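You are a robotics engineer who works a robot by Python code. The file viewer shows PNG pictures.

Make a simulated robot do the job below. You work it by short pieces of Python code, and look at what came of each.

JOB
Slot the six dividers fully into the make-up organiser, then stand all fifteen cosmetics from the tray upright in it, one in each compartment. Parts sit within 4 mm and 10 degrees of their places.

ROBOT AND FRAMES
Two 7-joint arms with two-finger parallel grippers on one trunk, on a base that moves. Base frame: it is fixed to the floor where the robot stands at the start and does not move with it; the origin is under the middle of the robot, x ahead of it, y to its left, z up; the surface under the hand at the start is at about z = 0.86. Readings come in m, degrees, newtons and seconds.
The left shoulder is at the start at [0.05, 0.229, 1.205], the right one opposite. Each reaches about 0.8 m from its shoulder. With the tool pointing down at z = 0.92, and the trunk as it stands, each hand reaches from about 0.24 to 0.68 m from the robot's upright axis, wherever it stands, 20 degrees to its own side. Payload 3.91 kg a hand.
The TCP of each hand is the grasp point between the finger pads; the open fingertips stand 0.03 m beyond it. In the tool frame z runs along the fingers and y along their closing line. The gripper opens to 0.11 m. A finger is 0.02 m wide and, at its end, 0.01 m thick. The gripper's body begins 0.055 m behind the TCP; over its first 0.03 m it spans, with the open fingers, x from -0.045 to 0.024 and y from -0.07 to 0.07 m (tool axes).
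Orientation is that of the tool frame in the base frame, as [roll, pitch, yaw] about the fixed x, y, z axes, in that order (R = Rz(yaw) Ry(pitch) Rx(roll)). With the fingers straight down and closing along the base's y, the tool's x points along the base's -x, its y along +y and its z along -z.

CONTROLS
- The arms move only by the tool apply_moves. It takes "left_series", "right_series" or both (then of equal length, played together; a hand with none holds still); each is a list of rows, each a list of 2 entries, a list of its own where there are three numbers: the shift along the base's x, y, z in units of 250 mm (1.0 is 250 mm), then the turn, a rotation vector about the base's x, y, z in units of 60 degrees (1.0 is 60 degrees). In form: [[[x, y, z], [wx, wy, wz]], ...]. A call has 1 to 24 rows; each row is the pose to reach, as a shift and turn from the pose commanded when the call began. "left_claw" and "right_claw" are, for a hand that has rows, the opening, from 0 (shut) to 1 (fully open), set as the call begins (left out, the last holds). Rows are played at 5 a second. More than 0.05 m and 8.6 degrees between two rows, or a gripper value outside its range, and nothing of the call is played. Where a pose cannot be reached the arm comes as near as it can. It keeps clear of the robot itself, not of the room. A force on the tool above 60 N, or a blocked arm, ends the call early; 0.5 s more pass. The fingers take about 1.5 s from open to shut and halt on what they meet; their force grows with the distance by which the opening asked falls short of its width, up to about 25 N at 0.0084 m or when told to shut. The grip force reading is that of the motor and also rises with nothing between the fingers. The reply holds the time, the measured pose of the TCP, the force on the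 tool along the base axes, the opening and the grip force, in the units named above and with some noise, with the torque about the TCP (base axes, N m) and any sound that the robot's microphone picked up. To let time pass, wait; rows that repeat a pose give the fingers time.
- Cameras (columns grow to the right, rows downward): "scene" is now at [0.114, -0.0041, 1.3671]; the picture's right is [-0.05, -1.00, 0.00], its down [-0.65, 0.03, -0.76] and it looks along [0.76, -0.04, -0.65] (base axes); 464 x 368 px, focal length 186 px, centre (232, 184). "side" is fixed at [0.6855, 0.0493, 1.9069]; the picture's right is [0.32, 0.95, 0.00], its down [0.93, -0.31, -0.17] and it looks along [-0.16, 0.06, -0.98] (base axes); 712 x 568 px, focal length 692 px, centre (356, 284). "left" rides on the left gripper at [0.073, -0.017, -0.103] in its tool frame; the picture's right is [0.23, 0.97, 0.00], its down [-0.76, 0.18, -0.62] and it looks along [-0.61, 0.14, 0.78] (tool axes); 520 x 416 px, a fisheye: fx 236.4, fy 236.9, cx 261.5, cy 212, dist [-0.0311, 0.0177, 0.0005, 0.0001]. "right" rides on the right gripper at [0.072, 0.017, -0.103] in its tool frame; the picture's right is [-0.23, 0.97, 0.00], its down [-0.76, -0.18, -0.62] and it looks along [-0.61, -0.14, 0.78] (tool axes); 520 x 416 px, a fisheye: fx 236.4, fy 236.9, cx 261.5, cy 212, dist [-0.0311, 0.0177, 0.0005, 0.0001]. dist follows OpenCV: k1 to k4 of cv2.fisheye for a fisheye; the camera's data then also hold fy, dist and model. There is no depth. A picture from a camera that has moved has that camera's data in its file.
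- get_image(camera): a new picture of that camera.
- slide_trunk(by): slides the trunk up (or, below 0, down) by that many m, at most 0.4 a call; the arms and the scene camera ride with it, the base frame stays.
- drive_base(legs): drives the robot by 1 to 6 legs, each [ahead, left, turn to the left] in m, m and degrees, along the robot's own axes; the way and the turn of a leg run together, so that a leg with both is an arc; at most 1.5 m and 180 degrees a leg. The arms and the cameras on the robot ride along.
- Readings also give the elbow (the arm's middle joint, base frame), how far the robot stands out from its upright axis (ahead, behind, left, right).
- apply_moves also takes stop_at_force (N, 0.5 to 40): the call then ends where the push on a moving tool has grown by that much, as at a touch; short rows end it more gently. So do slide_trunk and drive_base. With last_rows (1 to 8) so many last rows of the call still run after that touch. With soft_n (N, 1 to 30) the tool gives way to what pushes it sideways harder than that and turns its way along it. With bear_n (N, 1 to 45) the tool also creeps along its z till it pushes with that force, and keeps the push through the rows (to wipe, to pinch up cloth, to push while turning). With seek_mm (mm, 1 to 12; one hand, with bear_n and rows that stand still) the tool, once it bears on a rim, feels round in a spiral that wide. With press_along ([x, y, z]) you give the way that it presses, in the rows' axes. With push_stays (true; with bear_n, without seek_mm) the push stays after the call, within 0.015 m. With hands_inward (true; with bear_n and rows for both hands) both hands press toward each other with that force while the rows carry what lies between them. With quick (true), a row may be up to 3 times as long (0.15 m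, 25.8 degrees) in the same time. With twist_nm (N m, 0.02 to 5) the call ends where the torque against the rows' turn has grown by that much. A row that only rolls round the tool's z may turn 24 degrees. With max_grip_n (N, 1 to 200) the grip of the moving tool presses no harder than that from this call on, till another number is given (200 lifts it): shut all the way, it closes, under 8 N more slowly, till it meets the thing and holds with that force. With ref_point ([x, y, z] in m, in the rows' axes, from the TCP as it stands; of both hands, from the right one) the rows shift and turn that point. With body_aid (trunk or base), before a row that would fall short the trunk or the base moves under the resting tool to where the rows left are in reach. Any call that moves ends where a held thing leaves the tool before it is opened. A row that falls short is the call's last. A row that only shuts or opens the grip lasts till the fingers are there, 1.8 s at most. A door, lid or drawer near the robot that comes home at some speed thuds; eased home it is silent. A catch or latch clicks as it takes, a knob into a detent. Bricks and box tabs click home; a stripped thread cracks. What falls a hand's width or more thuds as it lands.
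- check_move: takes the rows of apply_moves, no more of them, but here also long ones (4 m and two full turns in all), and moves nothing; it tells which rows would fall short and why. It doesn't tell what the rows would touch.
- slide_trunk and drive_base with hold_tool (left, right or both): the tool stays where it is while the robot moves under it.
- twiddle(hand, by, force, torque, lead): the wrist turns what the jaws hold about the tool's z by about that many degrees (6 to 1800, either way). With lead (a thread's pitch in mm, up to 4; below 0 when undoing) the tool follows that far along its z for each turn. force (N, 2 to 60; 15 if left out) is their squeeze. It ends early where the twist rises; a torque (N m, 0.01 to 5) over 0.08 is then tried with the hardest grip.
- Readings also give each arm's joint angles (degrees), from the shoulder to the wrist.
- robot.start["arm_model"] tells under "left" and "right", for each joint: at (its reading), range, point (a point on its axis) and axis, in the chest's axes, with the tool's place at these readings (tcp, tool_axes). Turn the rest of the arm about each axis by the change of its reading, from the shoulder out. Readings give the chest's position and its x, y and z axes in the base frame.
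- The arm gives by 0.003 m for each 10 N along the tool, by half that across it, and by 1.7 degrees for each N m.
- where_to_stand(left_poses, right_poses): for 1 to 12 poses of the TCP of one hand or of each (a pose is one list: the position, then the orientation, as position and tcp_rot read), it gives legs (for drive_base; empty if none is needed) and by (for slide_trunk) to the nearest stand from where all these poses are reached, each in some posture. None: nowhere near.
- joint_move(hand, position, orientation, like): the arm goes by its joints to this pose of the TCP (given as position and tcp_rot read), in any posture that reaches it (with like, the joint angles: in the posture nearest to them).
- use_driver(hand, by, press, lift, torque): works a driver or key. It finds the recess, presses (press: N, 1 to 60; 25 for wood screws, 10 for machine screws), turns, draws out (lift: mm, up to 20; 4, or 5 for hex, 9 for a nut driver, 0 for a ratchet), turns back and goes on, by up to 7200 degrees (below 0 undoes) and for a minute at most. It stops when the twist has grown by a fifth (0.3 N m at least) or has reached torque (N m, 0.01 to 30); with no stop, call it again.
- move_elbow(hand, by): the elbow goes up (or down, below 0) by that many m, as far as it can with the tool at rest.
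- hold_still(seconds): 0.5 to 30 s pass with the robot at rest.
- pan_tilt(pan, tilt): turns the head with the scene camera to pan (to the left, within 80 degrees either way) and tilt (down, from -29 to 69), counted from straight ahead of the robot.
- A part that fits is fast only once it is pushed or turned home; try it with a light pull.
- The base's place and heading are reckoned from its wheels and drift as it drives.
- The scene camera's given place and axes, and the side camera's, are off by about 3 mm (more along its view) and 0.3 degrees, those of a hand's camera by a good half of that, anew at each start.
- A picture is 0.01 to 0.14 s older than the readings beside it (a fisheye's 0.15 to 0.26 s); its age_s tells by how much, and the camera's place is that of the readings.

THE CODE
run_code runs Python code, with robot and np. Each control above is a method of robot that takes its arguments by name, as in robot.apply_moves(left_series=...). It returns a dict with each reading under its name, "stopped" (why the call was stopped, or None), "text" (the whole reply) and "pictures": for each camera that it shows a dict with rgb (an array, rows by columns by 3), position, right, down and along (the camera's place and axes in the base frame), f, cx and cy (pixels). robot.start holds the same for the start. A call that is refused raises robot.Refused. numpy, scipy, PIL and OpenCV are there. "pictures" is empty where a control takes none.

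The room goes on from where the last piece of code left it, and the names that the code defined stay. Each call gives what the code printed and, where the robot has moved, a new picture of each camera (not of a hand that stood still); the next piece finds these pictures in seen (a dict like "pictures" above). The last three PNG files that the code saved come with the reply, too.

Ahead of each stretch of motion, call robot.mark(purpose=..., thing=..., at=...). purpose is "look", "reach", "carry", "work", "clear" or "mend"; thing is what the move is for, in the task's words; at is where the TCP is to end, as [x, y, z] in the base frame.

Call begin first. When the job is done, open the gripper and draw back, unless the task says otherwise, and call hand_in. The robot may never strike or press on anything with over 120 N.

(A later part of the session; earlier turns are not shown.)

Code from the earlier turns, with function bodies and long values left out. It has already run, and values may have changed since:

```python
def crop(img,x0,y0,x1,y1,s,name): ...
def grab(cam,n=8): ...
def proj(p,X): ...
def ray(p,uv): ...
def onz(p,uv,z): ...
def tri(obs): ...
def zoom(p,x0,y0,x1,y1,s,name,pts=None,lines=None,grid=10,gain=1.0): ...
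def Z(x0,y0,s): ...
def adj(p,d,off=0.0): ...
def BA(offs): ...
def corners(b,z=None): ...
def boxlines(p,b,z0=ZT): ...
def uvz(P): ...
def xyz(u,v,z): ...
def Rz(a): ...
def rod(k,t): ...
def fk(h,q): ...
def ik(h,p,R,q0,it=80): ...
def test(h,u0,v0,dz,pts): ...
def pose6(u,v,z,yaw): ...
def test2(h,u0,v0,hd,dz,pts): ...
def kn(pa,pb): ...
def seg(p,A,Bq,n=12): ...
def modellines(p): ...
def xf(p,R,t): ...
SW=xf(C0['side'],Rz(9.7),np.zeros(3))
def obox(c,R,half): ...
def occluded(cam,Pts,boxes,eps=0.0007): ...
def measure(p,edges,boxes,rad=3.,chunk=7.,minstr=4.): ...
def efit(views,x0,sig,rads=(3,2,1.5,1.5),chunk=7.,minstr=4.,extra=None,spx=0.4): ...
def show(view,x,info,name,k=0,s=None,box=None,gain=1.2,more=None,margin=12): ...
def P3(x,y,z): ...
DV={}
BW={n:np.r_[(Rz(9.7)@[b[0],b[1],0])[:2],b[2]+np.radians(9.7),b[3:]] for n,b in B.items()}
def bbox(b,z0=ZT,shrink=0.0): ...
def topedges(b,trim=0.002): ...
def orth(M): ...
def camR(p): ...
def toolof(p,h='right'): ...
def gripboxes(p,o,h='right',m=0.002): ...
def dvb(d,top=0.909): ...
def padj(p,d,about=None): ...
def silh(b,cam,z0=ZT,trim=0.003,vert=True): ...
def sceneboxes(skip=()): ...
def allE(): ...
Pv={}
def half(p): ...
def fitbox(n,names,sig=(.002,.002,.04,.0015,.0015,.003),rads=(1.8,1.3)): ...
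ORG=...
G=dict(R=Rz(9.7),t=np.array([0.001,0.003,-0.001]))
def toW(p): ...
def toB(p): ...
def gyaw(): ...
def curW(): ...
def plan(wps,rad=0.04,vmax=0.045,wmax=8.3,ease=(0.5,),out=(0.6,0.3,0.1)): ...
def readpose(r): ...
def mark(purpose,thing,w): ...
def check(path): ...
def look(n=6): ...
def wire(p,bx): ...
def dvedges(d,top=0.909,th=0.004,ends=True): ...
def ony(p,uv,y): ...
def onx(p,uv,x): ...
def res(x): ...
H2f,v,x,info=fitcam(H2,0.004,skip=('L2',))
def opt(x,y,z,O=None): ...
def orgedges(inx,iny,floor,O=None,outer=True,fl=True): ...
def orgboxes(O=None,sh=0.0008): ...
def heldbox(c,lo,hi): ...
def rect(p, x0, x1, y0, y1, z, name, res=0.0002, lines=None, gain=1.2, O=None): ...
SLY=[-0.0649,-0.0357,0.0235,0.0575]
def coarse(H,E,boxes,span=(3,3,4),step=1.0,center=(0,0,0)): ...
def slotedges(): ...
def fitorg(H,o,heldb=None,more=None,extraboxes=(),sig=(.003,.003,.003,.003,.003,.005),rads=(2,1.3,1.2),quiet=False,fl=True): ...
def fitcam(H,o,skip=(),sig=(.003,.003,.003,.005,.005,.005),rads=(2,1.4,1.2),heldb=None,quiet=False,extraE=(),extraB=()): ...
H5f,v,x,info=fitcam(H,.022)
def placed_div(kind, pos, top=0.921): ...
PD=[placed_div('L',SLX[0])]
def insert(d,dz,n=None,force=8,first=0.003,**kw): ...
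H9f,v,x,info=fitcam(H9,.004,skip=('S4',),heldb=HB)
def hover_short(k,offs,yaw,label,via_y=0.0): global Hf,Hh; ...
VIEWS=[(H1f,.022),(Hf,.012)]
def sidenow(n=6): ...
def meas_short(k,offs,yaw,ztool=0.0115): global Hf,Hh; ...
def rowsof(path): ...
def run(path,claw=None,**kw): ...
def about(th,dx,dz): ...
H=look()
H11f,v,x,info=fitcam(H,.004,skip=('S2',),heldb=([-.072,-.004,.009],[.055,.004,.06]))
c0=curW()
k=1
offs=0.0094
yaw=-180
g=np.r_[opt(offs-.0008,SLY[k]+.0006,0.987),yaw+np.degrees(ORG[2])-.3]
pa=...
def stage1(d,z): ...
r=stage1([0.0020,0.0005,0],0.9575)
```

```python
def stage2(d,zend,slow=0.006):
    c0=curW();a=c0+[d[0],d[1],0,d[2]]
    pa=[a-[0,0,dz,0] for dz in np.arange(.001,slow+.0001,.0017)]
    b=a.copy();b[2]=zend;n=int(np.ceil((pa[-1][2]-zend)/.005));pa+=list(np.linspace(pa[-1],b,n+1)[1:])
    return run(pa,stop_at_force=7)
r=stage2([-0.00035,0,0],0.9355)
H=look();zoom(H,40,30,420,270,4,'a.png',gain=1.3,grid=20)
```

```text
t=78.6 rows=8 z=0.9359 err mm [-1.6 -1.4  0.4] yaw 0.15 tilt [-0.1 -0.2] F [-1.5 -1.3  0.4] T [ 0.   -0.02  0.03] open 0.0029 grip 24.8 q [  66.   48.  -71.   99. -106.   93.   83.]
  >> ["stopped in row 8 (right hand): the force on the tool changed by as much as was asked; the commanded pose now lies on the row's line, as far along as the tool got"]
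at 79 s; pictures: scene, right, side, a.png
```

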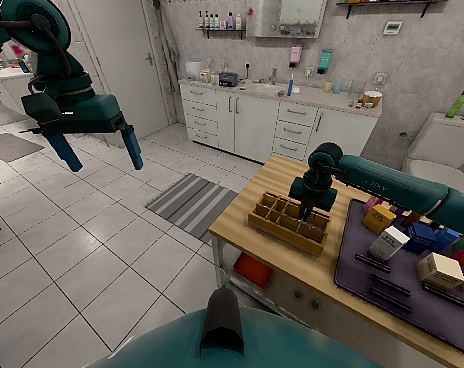

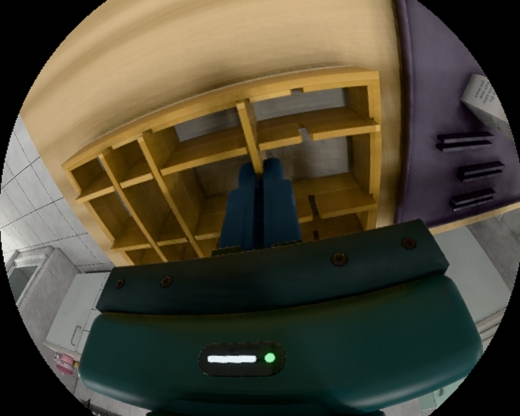

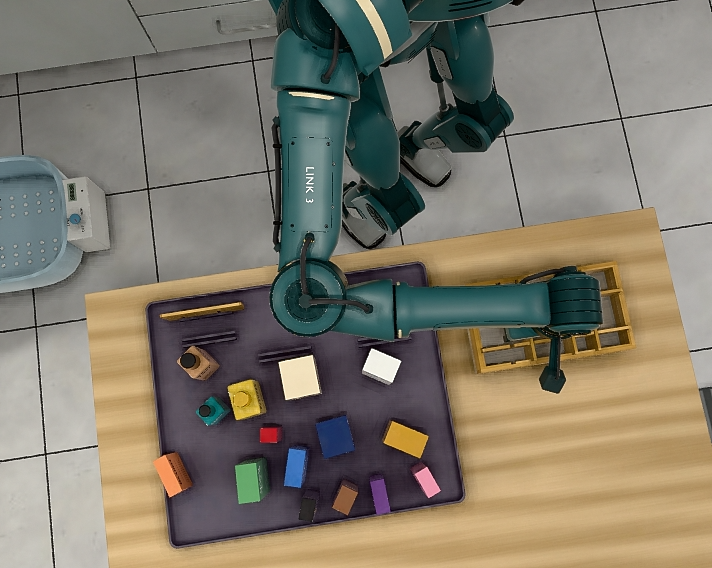

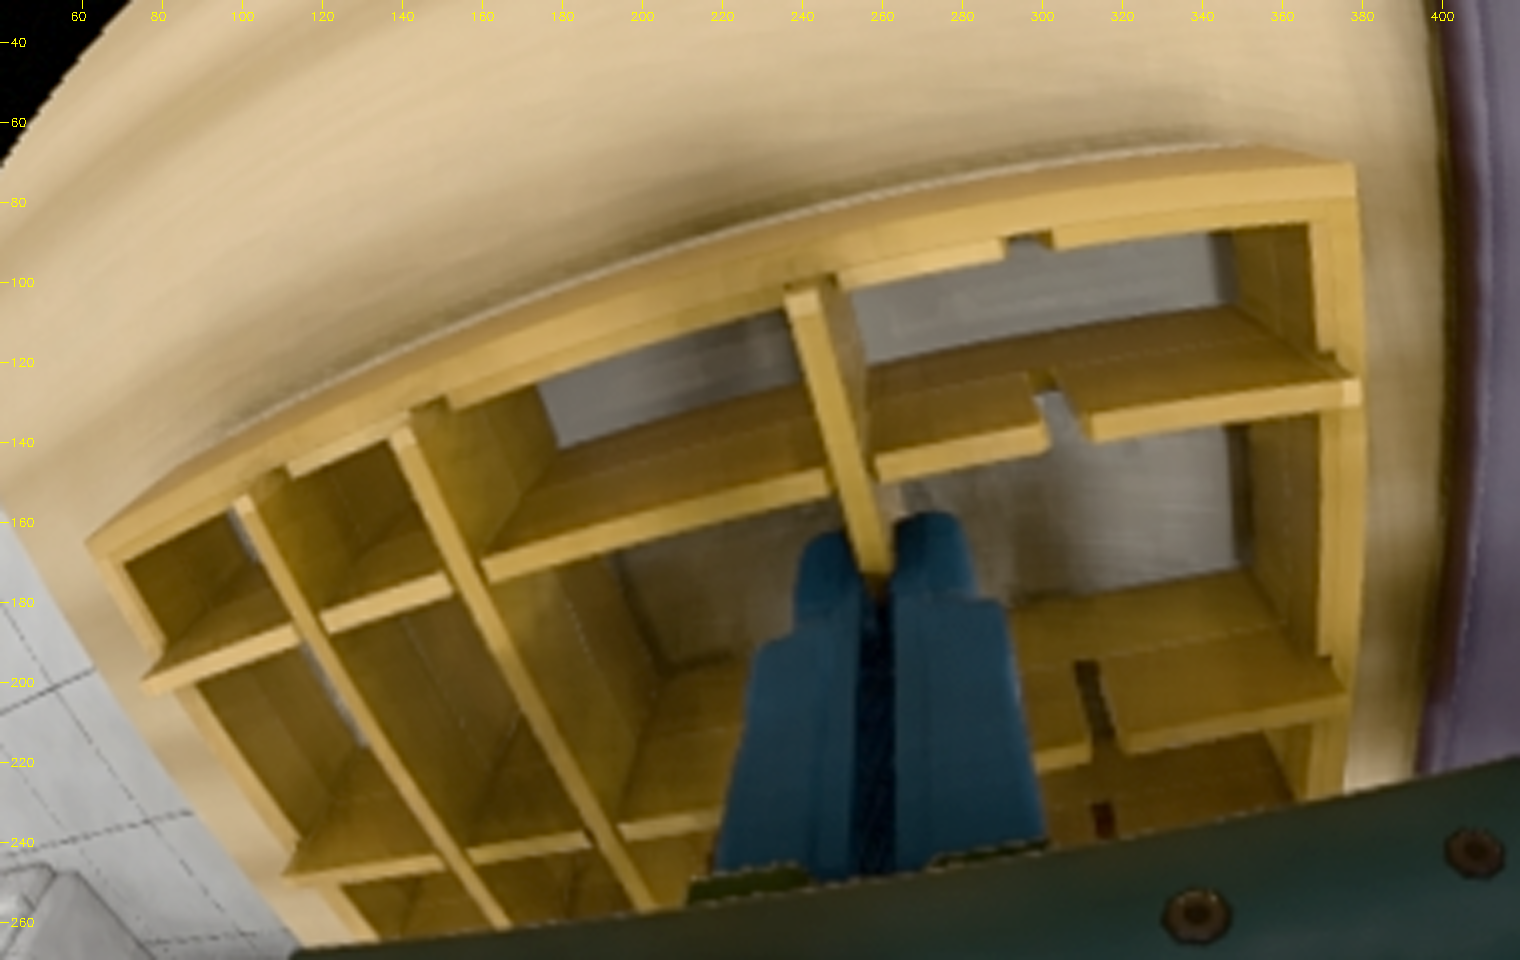

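```python
PD.append(placed_div('S',SLY[1]))
c0=curW()
mark('clear','short divider 3',c0+[0,0,.05,0])
r=run([c0],claw=0.012)
g=np.array([DV['S1'][0],DV['S1'][1]-0.007+.001,0.9225,-270])
mark('reach','short divider 4',g)
pa=plan([[c0[0],c0[1],0.995,c0[3]],[0.53,0.2,0.995,-226],[g[0],g[1]+.0,0.985,-270],g],rad=0.035,out=(0.6,0.4,0.25,0.08));print(np.round(pa,3))
r=run(pa)
assert not r['stopped'] and np.linalg.norm(r['right_wrist_force'])<3
r=run([g],claw=0.0)
H=look();H12=H
def fitcam2(H,o,names,skip=(),heldb=None):
    E=[e for n in names for e in silh(BW[n],None,trim=0.005)]
    return fitcam(H,o,skip=skip,heldb=heldb,extraE=E)
H12f,v,x,info=fitcam2(H,.004,['found','teal','yellow'],skip=('S1',),heldb=([-.072,-.004,.009],[.055,.004,.06]))
show(v,x,info,'a.png',box=(0,0,400,270),more=[(seg(H12f,*e),(255,0,255)) for e in dvedges(DV['S1'],0.9075)])
```

```text
t=79.2 rows=1 z=0.9359 err mm [-1.7  0.9  0. ] yaw 0.15 tilt [-0.1 -0.2] F [-0.1  0.6 -0.3] T [-0.01 -0.01  0.01] open 0.0118 grip 0.0 q [  66.   48.  -71.   99. -106.   93.   83.]
[[ 5.93000e-01  4.28000e-01  9.57000e-01 -1.80252e+02]
 [ 5.88000e-01  4.11000e-01  9.92000e-01 -1.83752e+02]
 [ 5.77000e-01  3.72000e-01  9.95000e-01 -1.91578e+02]
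 [ 5.66000e-01  3.33000e-01  9.95000e-01 -1.99409e+02]
 [ 5.56000e-01  2.94000e-01  9.95000e-01 -2.07240e+02]
 [ 5.45000e-01  2.55000e-01  9.95000e-01 -2.15071e+02]
 [ 5.35000e-01  2.15000e-01  9.95000e-01 -2.22902e+02]
 [ 5.26000e-01  1.74000e-01  9.94000e-01 -2.30710e+02]
 [ 5.20000e-01  1.32000e-01  9.92000e-01 -2.38340e+02]
 [ 5.14000e-01  9.00000e-02  9.90000e-01 -2.45961e+02]
 [ 5.08000e-01  4.80000e-02  9.89000e-01 -2.53582e+02]
 [ 5.02000e-01  6.00000e-03  9.87000e-01 -2.61202e+02]
 [ 4.96000e-01 -3.40000e-02  9.77000e-01 -2.68392e+02]
 [ 4.95000e-01 -4.20000e-02  9.53000e-01 -2.69983e+02]
 [ 4.95000e-01 -4.20000e-02  9.37000e-01 -2.70000e+02]
 [ 4.95000e-01 -4.20000e-02  9.26000e-01 -2.70000e+02]
 [ 4.95000e-01 -4.20000e-02  9.22000e-01 -2.70000e+02]]
t=82.9 rows=17 z=0.9235 err mm [-0.2 -1.   1. ] yaw 0.10 tilt [0.2 0.2] F [ 0.5 -1.1 -0.5] T [-0.    0.01  0.04] open 0.0118 grip 0.0 q [ 61. 129. -98. 116. -85.  55. 108.]
t=83.7 rows=1 z=0.9236 err mm [-0.2 -1.   1.1] yaw 0.10 tilt [0.2 0.2] F [ 0.3 -0.  -0.7] T [-0.02  0.03  0.01] open 0.0029 grip 24.7 q [ 61. 129. -98. 116. -85.  55. 108.]
cam adj [ 1.6 -0.8 -0.5] [0.12 0.23 0.15] n 90 rms 0.47 | tcp [ 0.4944 -0.0446  0.9256] tcp-cmd [-0.6 -2.2  3.1] rot [0.26 0.44 0.17]
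at 84 s; pictures: scene, right, side, a.png
```

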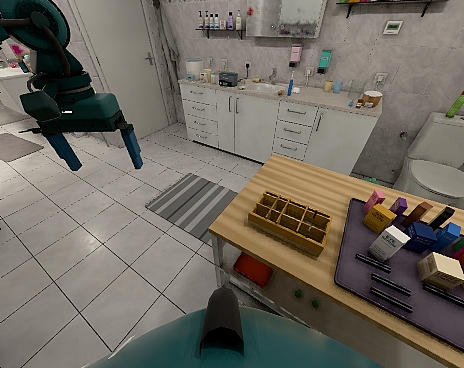

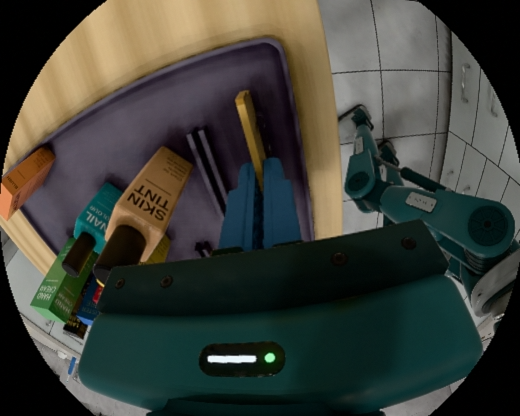

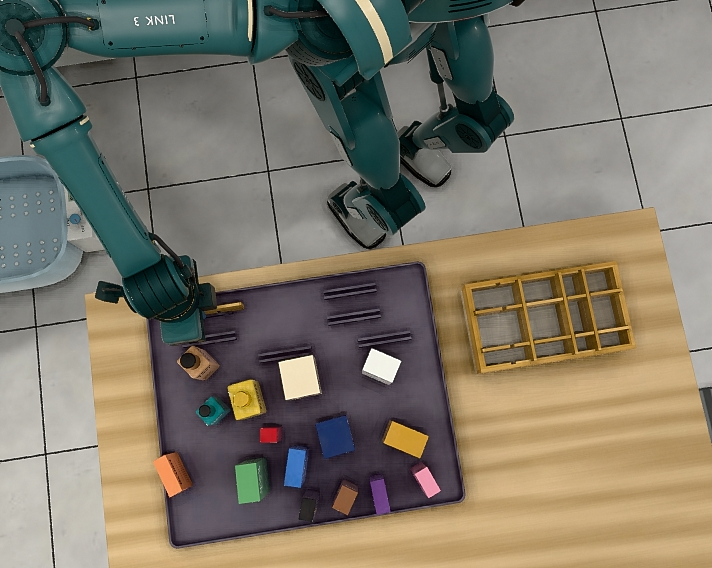

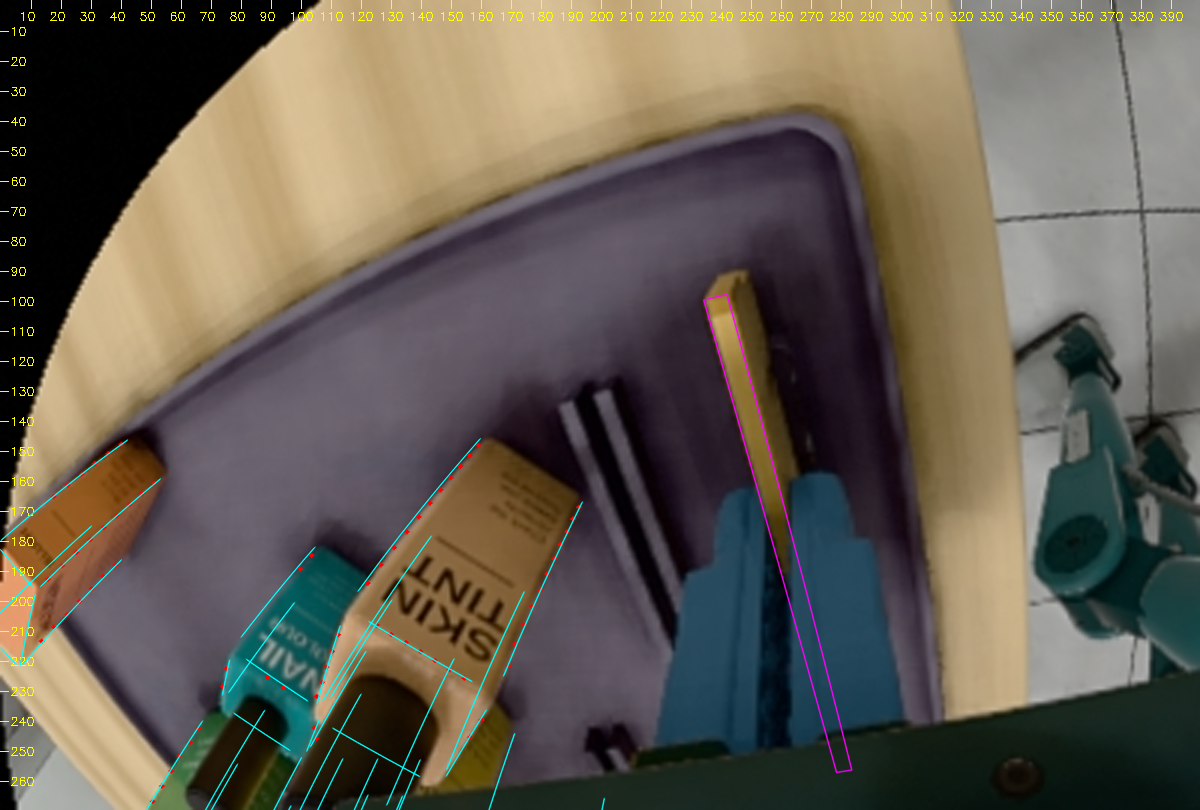

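```python
def orgcheck():
    sn=sidenow();vv=lambda x:(sn,topedges(np.r_[x,ORG[3:]],0.003),[])
    x,info=efit([vv],ORG[:3],[.005,.005,.03],rads=(2.5,1.5,1.2));print('organiser shift mm/deg',np.round((x[:2]-ORG[:2])*1e3,2),round(np.degrees(x[2]-ORG[2]),2),info['n'],round(info['rms'],2));return x
orgcheck()
del DV['S1']
c0=curW();k=0;offs=0.008;yaw=-180
g=np.r_[opt(offs+.0003,SLY[k]+.001,0.988),yaw+np.degrees(ORG[2])+.1]
mark('carry','short divider 4',np.r_[g[:2],0.937])
pa=plan([[c0[0],c0[1],1.005,-270],[0.51,0.2,1.015,-228],[g[0],g[1],1.008,g[3]],g],rad=0.035,ease=(0.4,),out=(0.6,0.25,0.04,0.0));print(np.round(pa,3))
r=run(pa)
meas_short(k,offs,yaw,0.0165)
```

```text
organiser shift mm/deg [ 0.07 -0.08] 0.04 67 0.24
[[ 4.95000e-01 -4.20000e-02  9.40000e-01 -2.70000e+02]
 [ 4.95000e-01 -4.10000e-02  9.84000e-01 -2.69718e+02]
 [ 4.97000e-01 -8.00000e-03  1.00600e+00 -2.63967e+02]
 [ 5.00000e-01  3.60000e-02  1.00800e+00 -2.56420e+02]
 [ 5.03000e-01  8.00000e-02  1.01000e+00 -2.48872e+02]
 [ 5.05000e-01  1.23000e-01  1.01200e+00 -2.41325e+02]
 [ 5.08000e-01  1.67000e-01  1.01400e+00 -2.33775e+02]
 [ 5.15000e-01  2.08000e-01  1.01400e+00 -2.25782e+02]
 [ 5.27000e-01  2.42000e-01  1.01400e+00 -2.17725e+02]
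 [ 5.41000e-01  2.76000e-01  1.01200e+00 -2.09668e+02]
 [ 5.54000e-01  3.09000e-01  1.01100e+00 -2.01611e+02]
 [ 5.68000e-01  3.42000e-01  1.01000e+00 -1.93554e+02]
 [ 5.81000e-01  3.76000e-01  1.00800e+00 -1.85497e+02]
 [ 5.89000e-01  3.95000e-01  1.00000e+00 -1.80732e+02]
 [ 5.91000e-01  3.99000e-01  9.90000e-01 -1.79860e+02]
 [ 5.91000e-01  3.99000e-01  9.88000e-01 -1.79852e+02]
 [ 5.91000e-01  3.99000e-01  9.88000e-01 -1.79852e+02]]
t=87.2 rows=17 z=0.9871 err mm [-0.7 -0.3 -0.9] yaw 0.25 tilt [-0.1 -0.2] F [0.2 1.1 0.4] T [-0.02 -0.    0.01] open 0.0029 grip 25.1 q [  64.   52.  -61.  105. -104.  101.   82.]
cam adj [ 0.2  0.8 -0.4] [-0.04  0.1   0.13] n 167 rms 0.19 | tcp [0.5911 0.3986 0.9898] tcp-cmd [ 0.3 -0.5  1.8] rot [-0.29 -0.22  0.28]
tcp in organiser frame mm [  8.55 -64.38] slot y -64.9 tool rot [-0.29 -0.22  0.38]
at 87 s; pictures: scene, right, side, a.png, b.png
```

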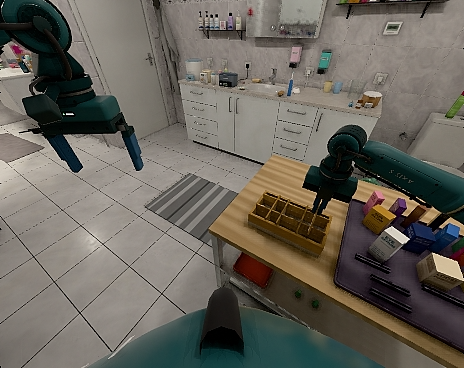

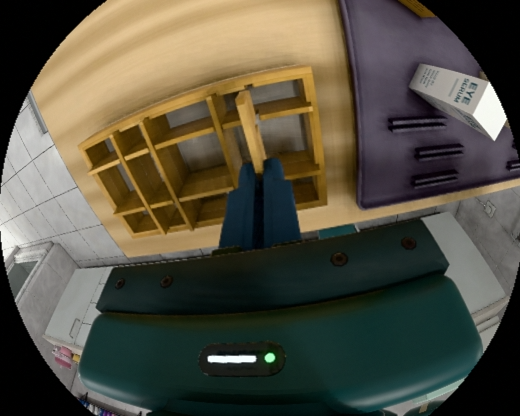

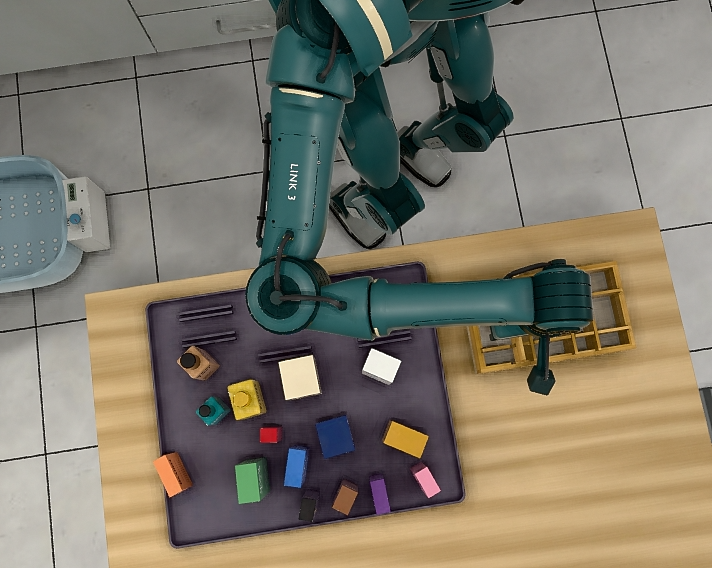

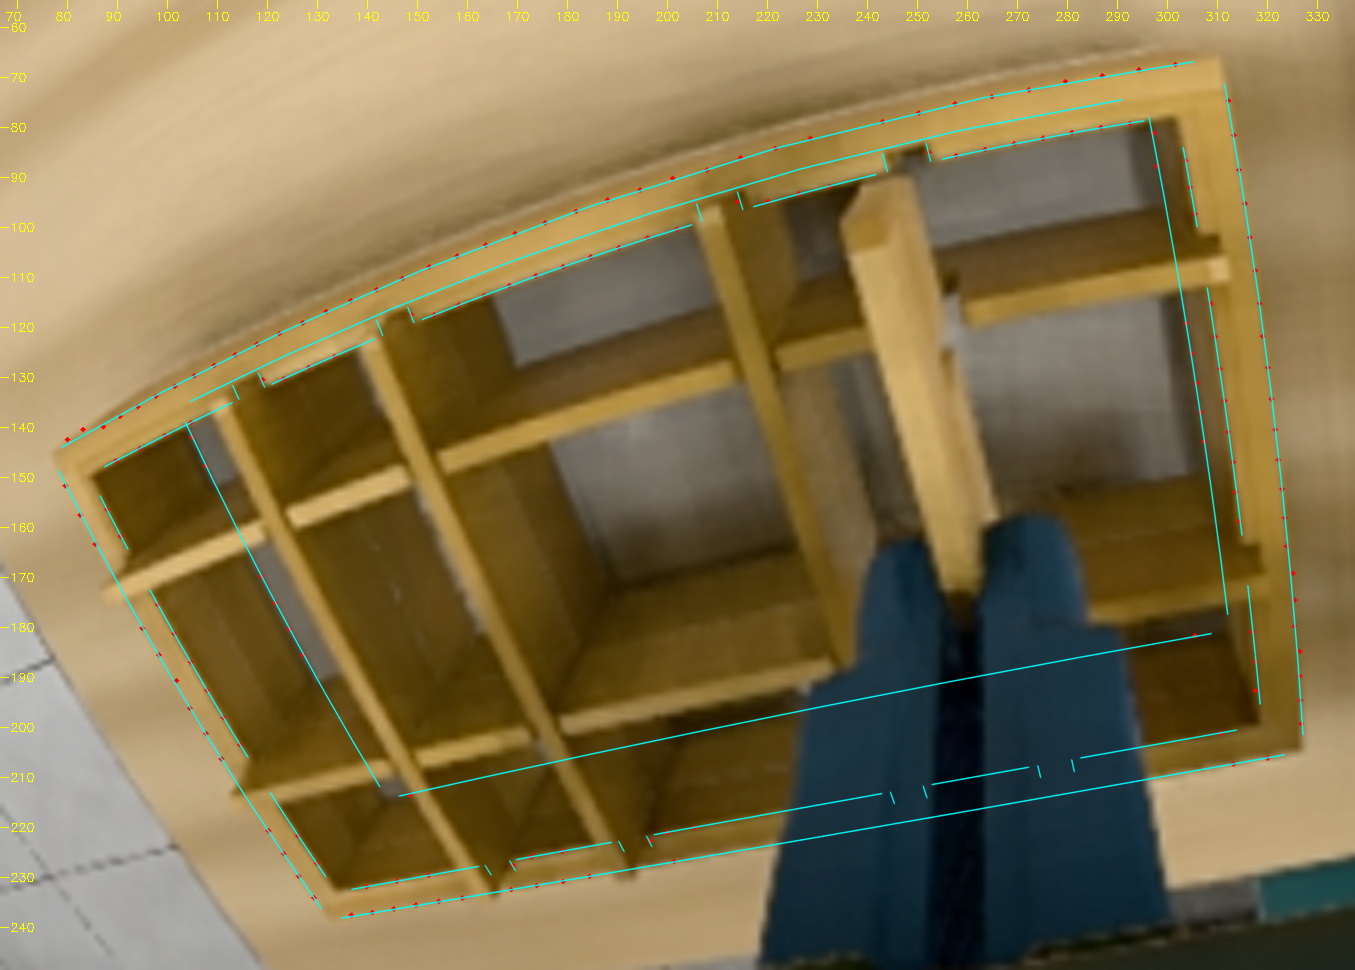

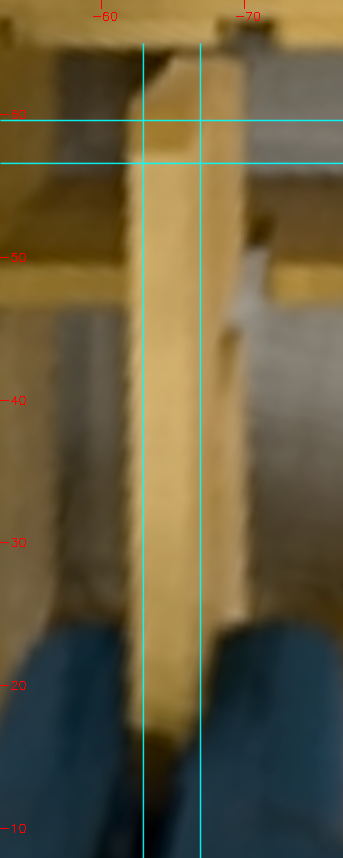

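```python
r=stage1([-0.0010,-0.0005,-0.3],0.958)
meas_short(k,offs,yaw,0.0165)
```

```text
t=89.4 rows=9 z=0.9593 err mm [-0.8 -0.4  1.3] yaw -0.05 tilt [-0.1 -0.2] F [-0.2 -0.3 -0.4] T [ 0.02 -0.01  0.  ] open 0.0029 grip 25.0 q [  61.   52.  -62.  104. -106.   98.   82.]
mean F [-0.03 -0.1  -0.39]
cam adj [-0.5  0.4 -1.4] [-0.02  0.04  0.16] n 167 rms 0.24 | tcp [0.5899 0.3977 0.9591] tcp-cmd [ 0.1 -0.8  1.1] rot [-0.24 -0.27 -0.02]
tcp in organiser frame mm [  7.39 -65.23] slot y -64.9 tool rot [-0.24 -0.27 -0.22]
at 89 s; pictures: scene, right, side, a.png, b.png
```

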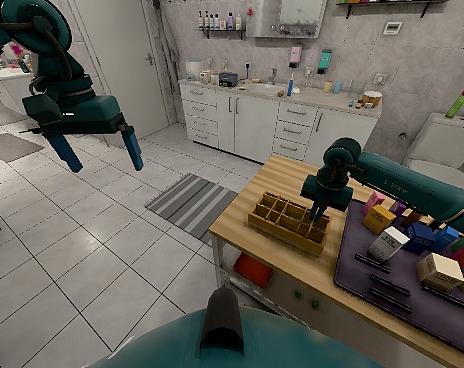

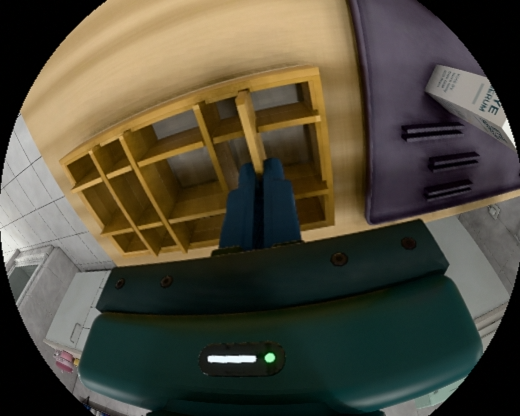

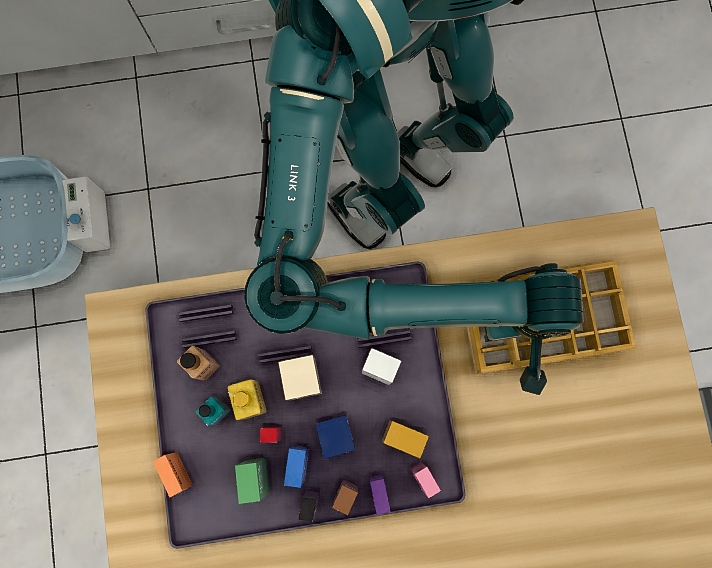

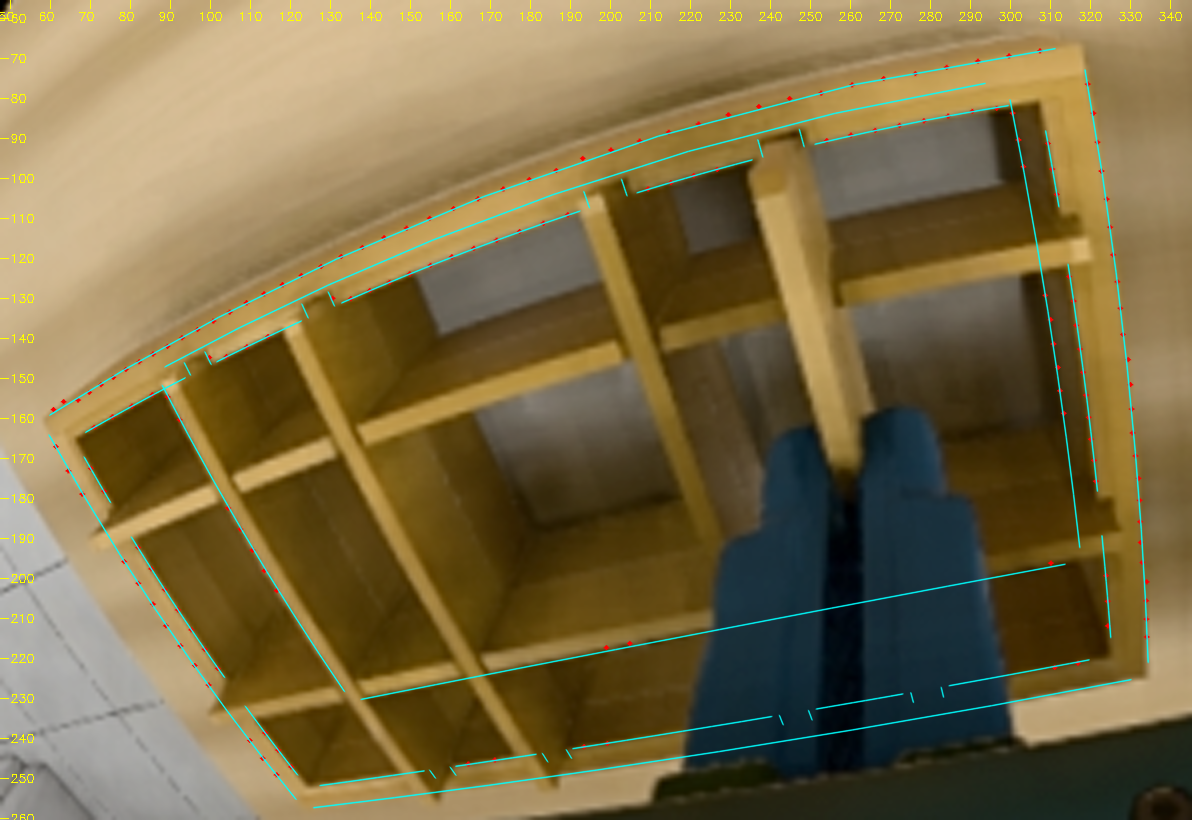

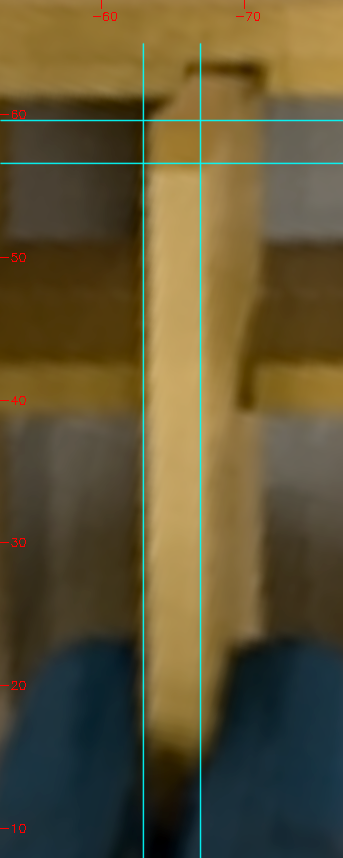

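```python
r=stage2([0,0.0002,0],0.9350,slow=0.0075)
H=look();zoom(H,20,30,400,280,4,'a.png',gain=1.3,grid=20)
```

```text
t=91.5 rows=8 z=0.9376 err mm [-0.4 -0.6  2.6] yaw -0.15 tilt [-0.1  0. ] F [-0.3 -0.7  5. ] T [-0.08 -0.02  0.02] open 0.0029 grip 25.3 q [  59.   52.  -63.  103. -108.   95.   81.]
at 92 s; pictures: scene, right, side, a.png
```

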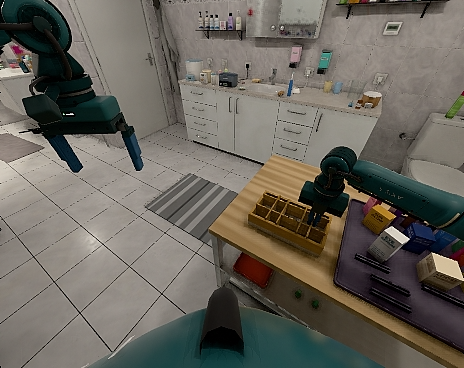

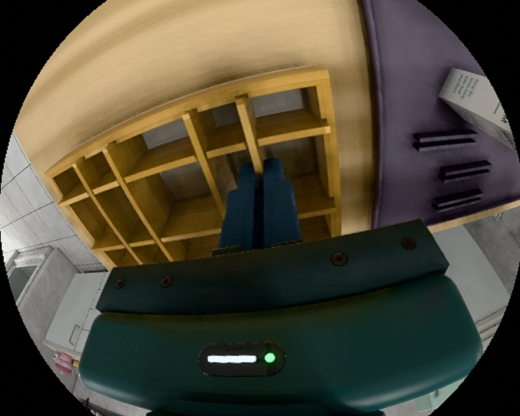

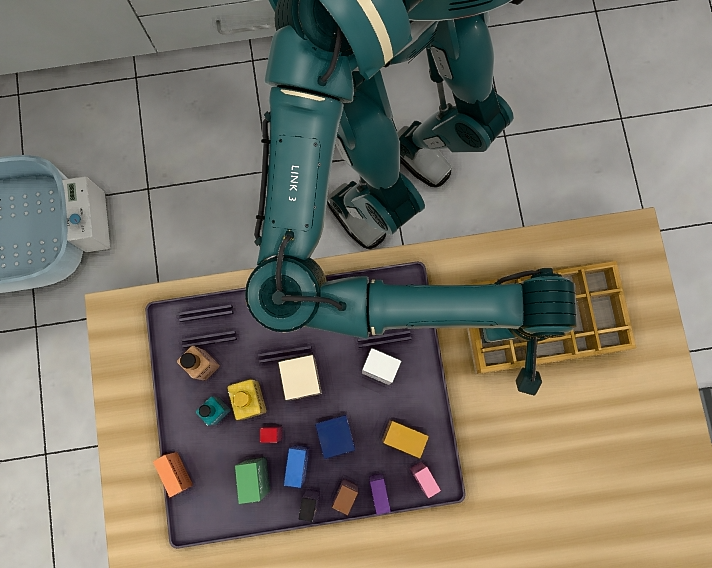

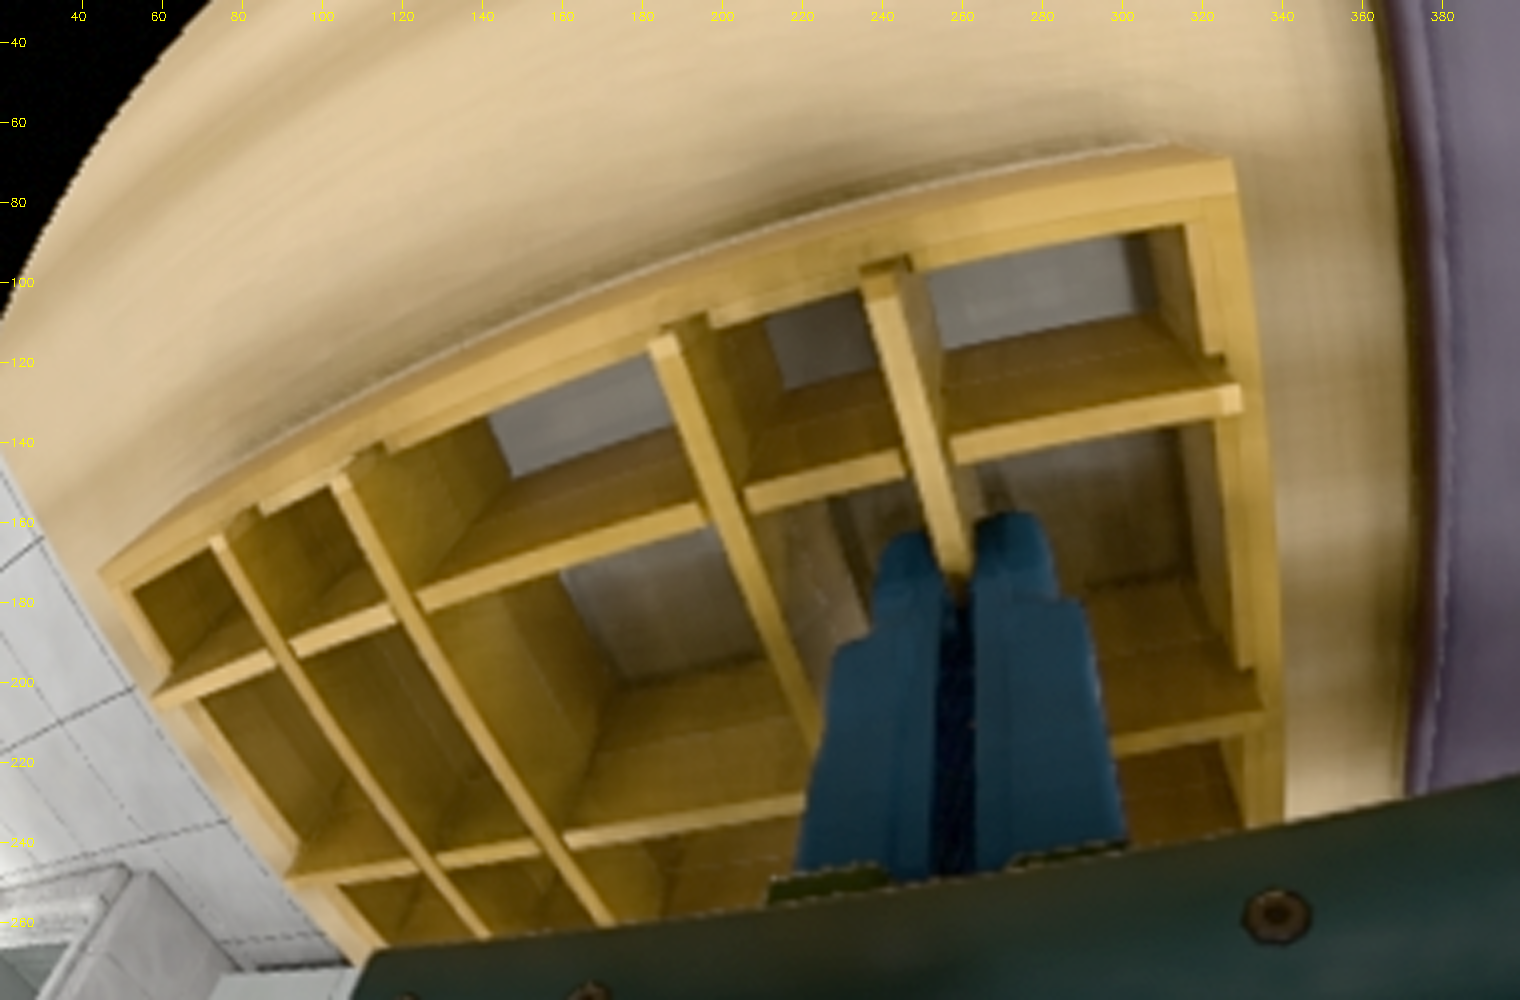

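```python
PD.append(placed_div('S',SLY[0]))
VIEWS+=[(H12f,.004),(H5f,.022),(H9f,.004),(H2f,.004)]
CAP={'found':dict(r=.0105,top=.9716),'teal':dict(r=.008,top=.954),'yellow':dict(r=.0108,top=.959)}
RAD={n:0.0 for n in BW};RAD.update(found=.003,teal=.003,yellow=.003)
Z0=0.8625
def item_edges(c,R,l,w,h,rad,cam,cap=None,trim=0.002,bottom=True,top=True):
    """c: centre of the bottom face, R: axes; returns edges that show from cam"""
    W_=lambda x,y,z:c+R@P3(x,y,z);o=R.T@(cam-c);E=[]
    cs=[(-1,-1),(-1,1),(1,1),(1,-1)]
    if rad==0:
        for i,(a,b) in enumerate(cs):
            a2,b2=cs[(i+1)%4]
            A=np.array([a*l/2,b*w/2]);Bq=np.array([a2*l/2,b2*w/2]);d=(Bq-A)/np.linalg.norm(Bq-A)*trim
            if top: E.append((W_(*(A+d),h),W_(*(Bq-d),h)))
            E.append((W_(*A,trim),W_(*A,h-trim)))
    else:
        for k,(a,b) in enumerate(cs):
            cc=np.array([a*(l/2-rad),b*(w/2-rad)])
            for sg in(-1,1):
                dv=o[:2]-cc;D=np.linalg.norm(dv);an=np.arctan2(dv[1],dv[0])+sg*np.arccos(min(1,rad/D));nv=np.array([np.cos(an),np.sin(an)])
                if nv[0]*a>=-1e-9 and nv[1]*b>=-1e-9: q=cc+rad*nv;E.append((W_(*q,rad+.001),W_(*q,h-rad-.001)))
        # rounded top and bottom edges: tangent lines
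        for ax in(0,1):
            hl=[l/2,w/2]
            for s in(-1,1):
                for zc,zs in[(h-rad,1),(rad,-1)]:
                    if (zs>0 and not top) or (zs<0 and not bottom): continue
                    cc=np.array([s*(hl[ax]-rad),zc]);dv=np.array([o[ax],o[2]])-cc;D=np.linalg.norm(dv)
                    for sg in(-1,1):
                        an=np.arctan2(dv[1],dv[0])+sg*np.arccos(min(1,rad/D));nv=np.array([np.cos(an),np.sin(an)])
                        if nv[0]*s>=0 and nv[1]*zs>=0:
                            q=cc+rad*nv;e=hl[1-ax]-rad-.001
                            E.append((W_(q[0],-e,q[1]),W_(q[0],e,q[1])) if ax==0 else (W_(-e,q[0],q[1]),W_(e,q[0],q[1])))
    if bottom and rad==0:
        for s in(-1,1):
            if s*o[0]>l/2+.004: E.append((W_(s*l/2,-w/2+trim,0),W_(s*l/2,w/2-trim,0)))
            if s*o[1]>w/2+.004: E.append((W_(-l/2+trim,s*w/2,0),W_(l/2-trim,s*w/2,0)))
    if cap:
        r_,ht=cap;D=np.linalg.norm(o[:2])
        if D>r_*1.2:
            for sg in(-1,1):
                an=np.arctan2(o[1],o[0])+sg*np.arccos(r_/D);E.append((W_(r_*np.cos(an),r_*np.sin(an),h+.003),W_(r_*np.cos(an),r_*np.sin(an),ht-.002)))
        a0=np.arctan2(o[1],o[0])+np.pi
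        an=a0+np.linspace(-1.2,1.2,7);rr=(r_-.0003)/np.cos(.2)**.5
        for a,b in zip(an[:-1],an[1:]): E.append((W_(rr*np.cos(a),rr*np.sin(a),ht-.0003),W_(rr*np.cos(b),rr*np.sin(b),ht-.0003)))
    return E
def item_boxes(c,R,l,w,h,rad,cap=None,sh=0.0007):
    s=sh+rad*0.45;Ls=[obox(c+R@P3(0,0,h/2),R,[l/2-s,w/2-s,h/2-s])]
    if cap:
        for a in(0,45): Ls.append(obox(c+R@P3(0,0,(h+cap[1])/2-.001),R@Rz(a),[cap[0]*.66,cap[0]*.66,(cap[1]-h)/2]))
    return Ls
def trayitem(n,b=None,cap=None,rad=None,z0=None):
    b=BW[n] if b is None else b;z0=Z0 if z0 is None else z0
    if cap is None and n in CAP: cap=(CAP[n]['r'],CAP[n]['top'])
    return dict(c=P3(b[0],b[1],z0),R=Rz(np.degrees(b[2])),l=b[3],w=b[4],h=b[5]-z0,rad=RAD[n] if rad is None else rad,cap=(cap[0],cap[1]-z0) if cap else None)
def fixedE(fn,x0):
    # keeps the number of edges constant during a fit
    n0=len(fn(x0))
    def g(x):
        E=fn(x);return E if len(E)==n0 else fn(x0)
    return g
DV0=[dvb(d) for d in [(0.495,-0.0364,0,.12),(0.535,-0.0364,0,.12),(0.575,0.0735,0,.12),(0.575,0.223,0,.12),(0.495,0.183,0,.216),(0.535,0.183,0,.216)]]
allviews=[(SW,None),(Pv['r0'][0],.11),(Pv['r1'][0],.11),(Pv['r2'][0],.11)]+VIEWS
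out={}
for n in BW:
    views=[];b=BW[n];x0=np.r_[b,Z0,RAD[n],CAP[n]['r'] if n in CAP else 0,CAP[n]['top'] if n in CAP else 0]
    mk=lambda x,n=n:trayitem(n,x[:6],(x[8],x[9]) if n in CAP else None,x[7] if n in CAP else 0,x[6])
    for c,o in allviews:
        SB=[bx for m in BW if m!=n for bx in item_boxes(**trayitem(m),sh=-.001)]+[bbox(d) for d in DV0]+(gripboxes(c,o) if o else [])
        fe=fixedE(lambda x,c=c:item_edges(cam=c['position'],**mk(x)),x0)
        views.append(lambda x,c=c,SB=SB,fe=fe:(c,fe(x),SB+item_boxes(**mk(x))))
    x,info=efit(views,x0,[.0015,.0015,.03,.001,.001,.0015,.0015,.0008,.001,.002],rads=(2.2,1.5,1.2),chunk=6.)
    out[n]=(x,info,views)
    print(f"{n:7s} {x[0]:.4f} {x[1]:.4f} yaw {np.degrees(x[2]):6.1f} {x[3]*1e3:.1f} x {x[4]*1e3:.1f} top {x[5]:.4f} z0 {x[6]:.4f}",np.round(x[7:],4) if n in CAP else '',info['n'],round(info['rms'],2),'sd',np.round(info['sd'][[3,4,5,6]]*1e3,2))
for n,k,nm in [('yellow',7,'a.png'),('found',8,'b.png'),('teal',7,'c.png')]:
    x,info,views=out[n];show(views[k],x,info,nm,k=k,margin=25)
```

```text
found   0.5718 -0.0491 yaw  -52.7 31.9 x 36.8 top 0.9424 z0 0.8638 [0.0033 0.0105 0.9708] 119 0.28 sd [0.19 0.27 0.54 0.38]
teal    0.6415 -0.0382 yaw  -55.4 31.1 x 26.9 top 0.9199 z0 0.8635 [0.0025 0.0081 0.9534] 100 0.33 sd [0.33 0.3  0.44 0.45]
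yellow  0.6334 0.0132 yaw    7.5 48.6 x 35.9 top 0.9347 z0 0.8642 [0.0031 0.0106 0.9601] 178 0.31 sd [0.19 0.22 0.19 0.31]
cream   0.6147 0.0927 yaw    2.8 54.3 x 49.0 top 0.9272 z0 0.8648  306 0.23 sd [0.07 0.06 0.1  0.35]
white   0.6178 0.2087 yaw  -31.8 32.1 x 43.8 top 0.9609 z0 0.8647  328 0.33 sd [0.07 0.07 0.06 0.23]
red     0.6867 0.0409 yaw   -8.6 18.8 x 22.5 top 0.9360 z0 0.8620  127 0.33 sd [0.19 0.14 0.21 0.4 ]
navy    0.7033 0.1305 yaw    6.4 48.3 x 43.6 top 0.9314 z0 0.8633  225 0.33 sd [0.15 0.09 0.11 0.3 ]
gold    0.7215 0.2263 yaw  -31.3 32.1 x 53.9 top 0.9372 z0 0.8642  235 0.28 sd [0.14 0.1  0.09 0.18]
orange  0.7196 -0.1036 yaw   19.1 54.1 x 19.0 top 0.9300 z0 0.8640  127 0.2 sd [0.22 0.15 0.22 0.29]
green   0.7423 0.0101 yaw   -1.5 48.5 x 27.4 top 0.9716 z0 0.8636  158 0.22 sd [0.19 0.15 0.13 0.38]
blue    0.7345 0.0715 yaw  -16.3 48.7 x 22.8 top 0.9459 z0 0.8633  159 0.27 sd [0.24 0.09 0.18 0.79]
black   0.7885 0.0818 yaw  -18.6 27.1 x 18.6 top 0.9634 z0 0.8634  110 0.31 sd [0.37 0.14 0.45 0.39]
brown   0.7850 0.1321 yaw  -33.9 31.4 x 22.5 top 0.9570 z0 0.8638  107 0.37 sd [0.33 0.16 0.44 0.48]
purple  0.7897 0.1792 yaw    2.9 43.5 x 18.6 top 0.9414 z0 0.8630  105 0.31 sd [0.32 0.16 0.21 0.64]
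pink    0.7799 0.2446 yaw   21.1 35.6 x 18.9 top 0.9515 z0 0.8643  78 0.36 sd [0.34 0.23 0.27 0.39]
at 92 s; pictures: a.png, b.png, c.png
```

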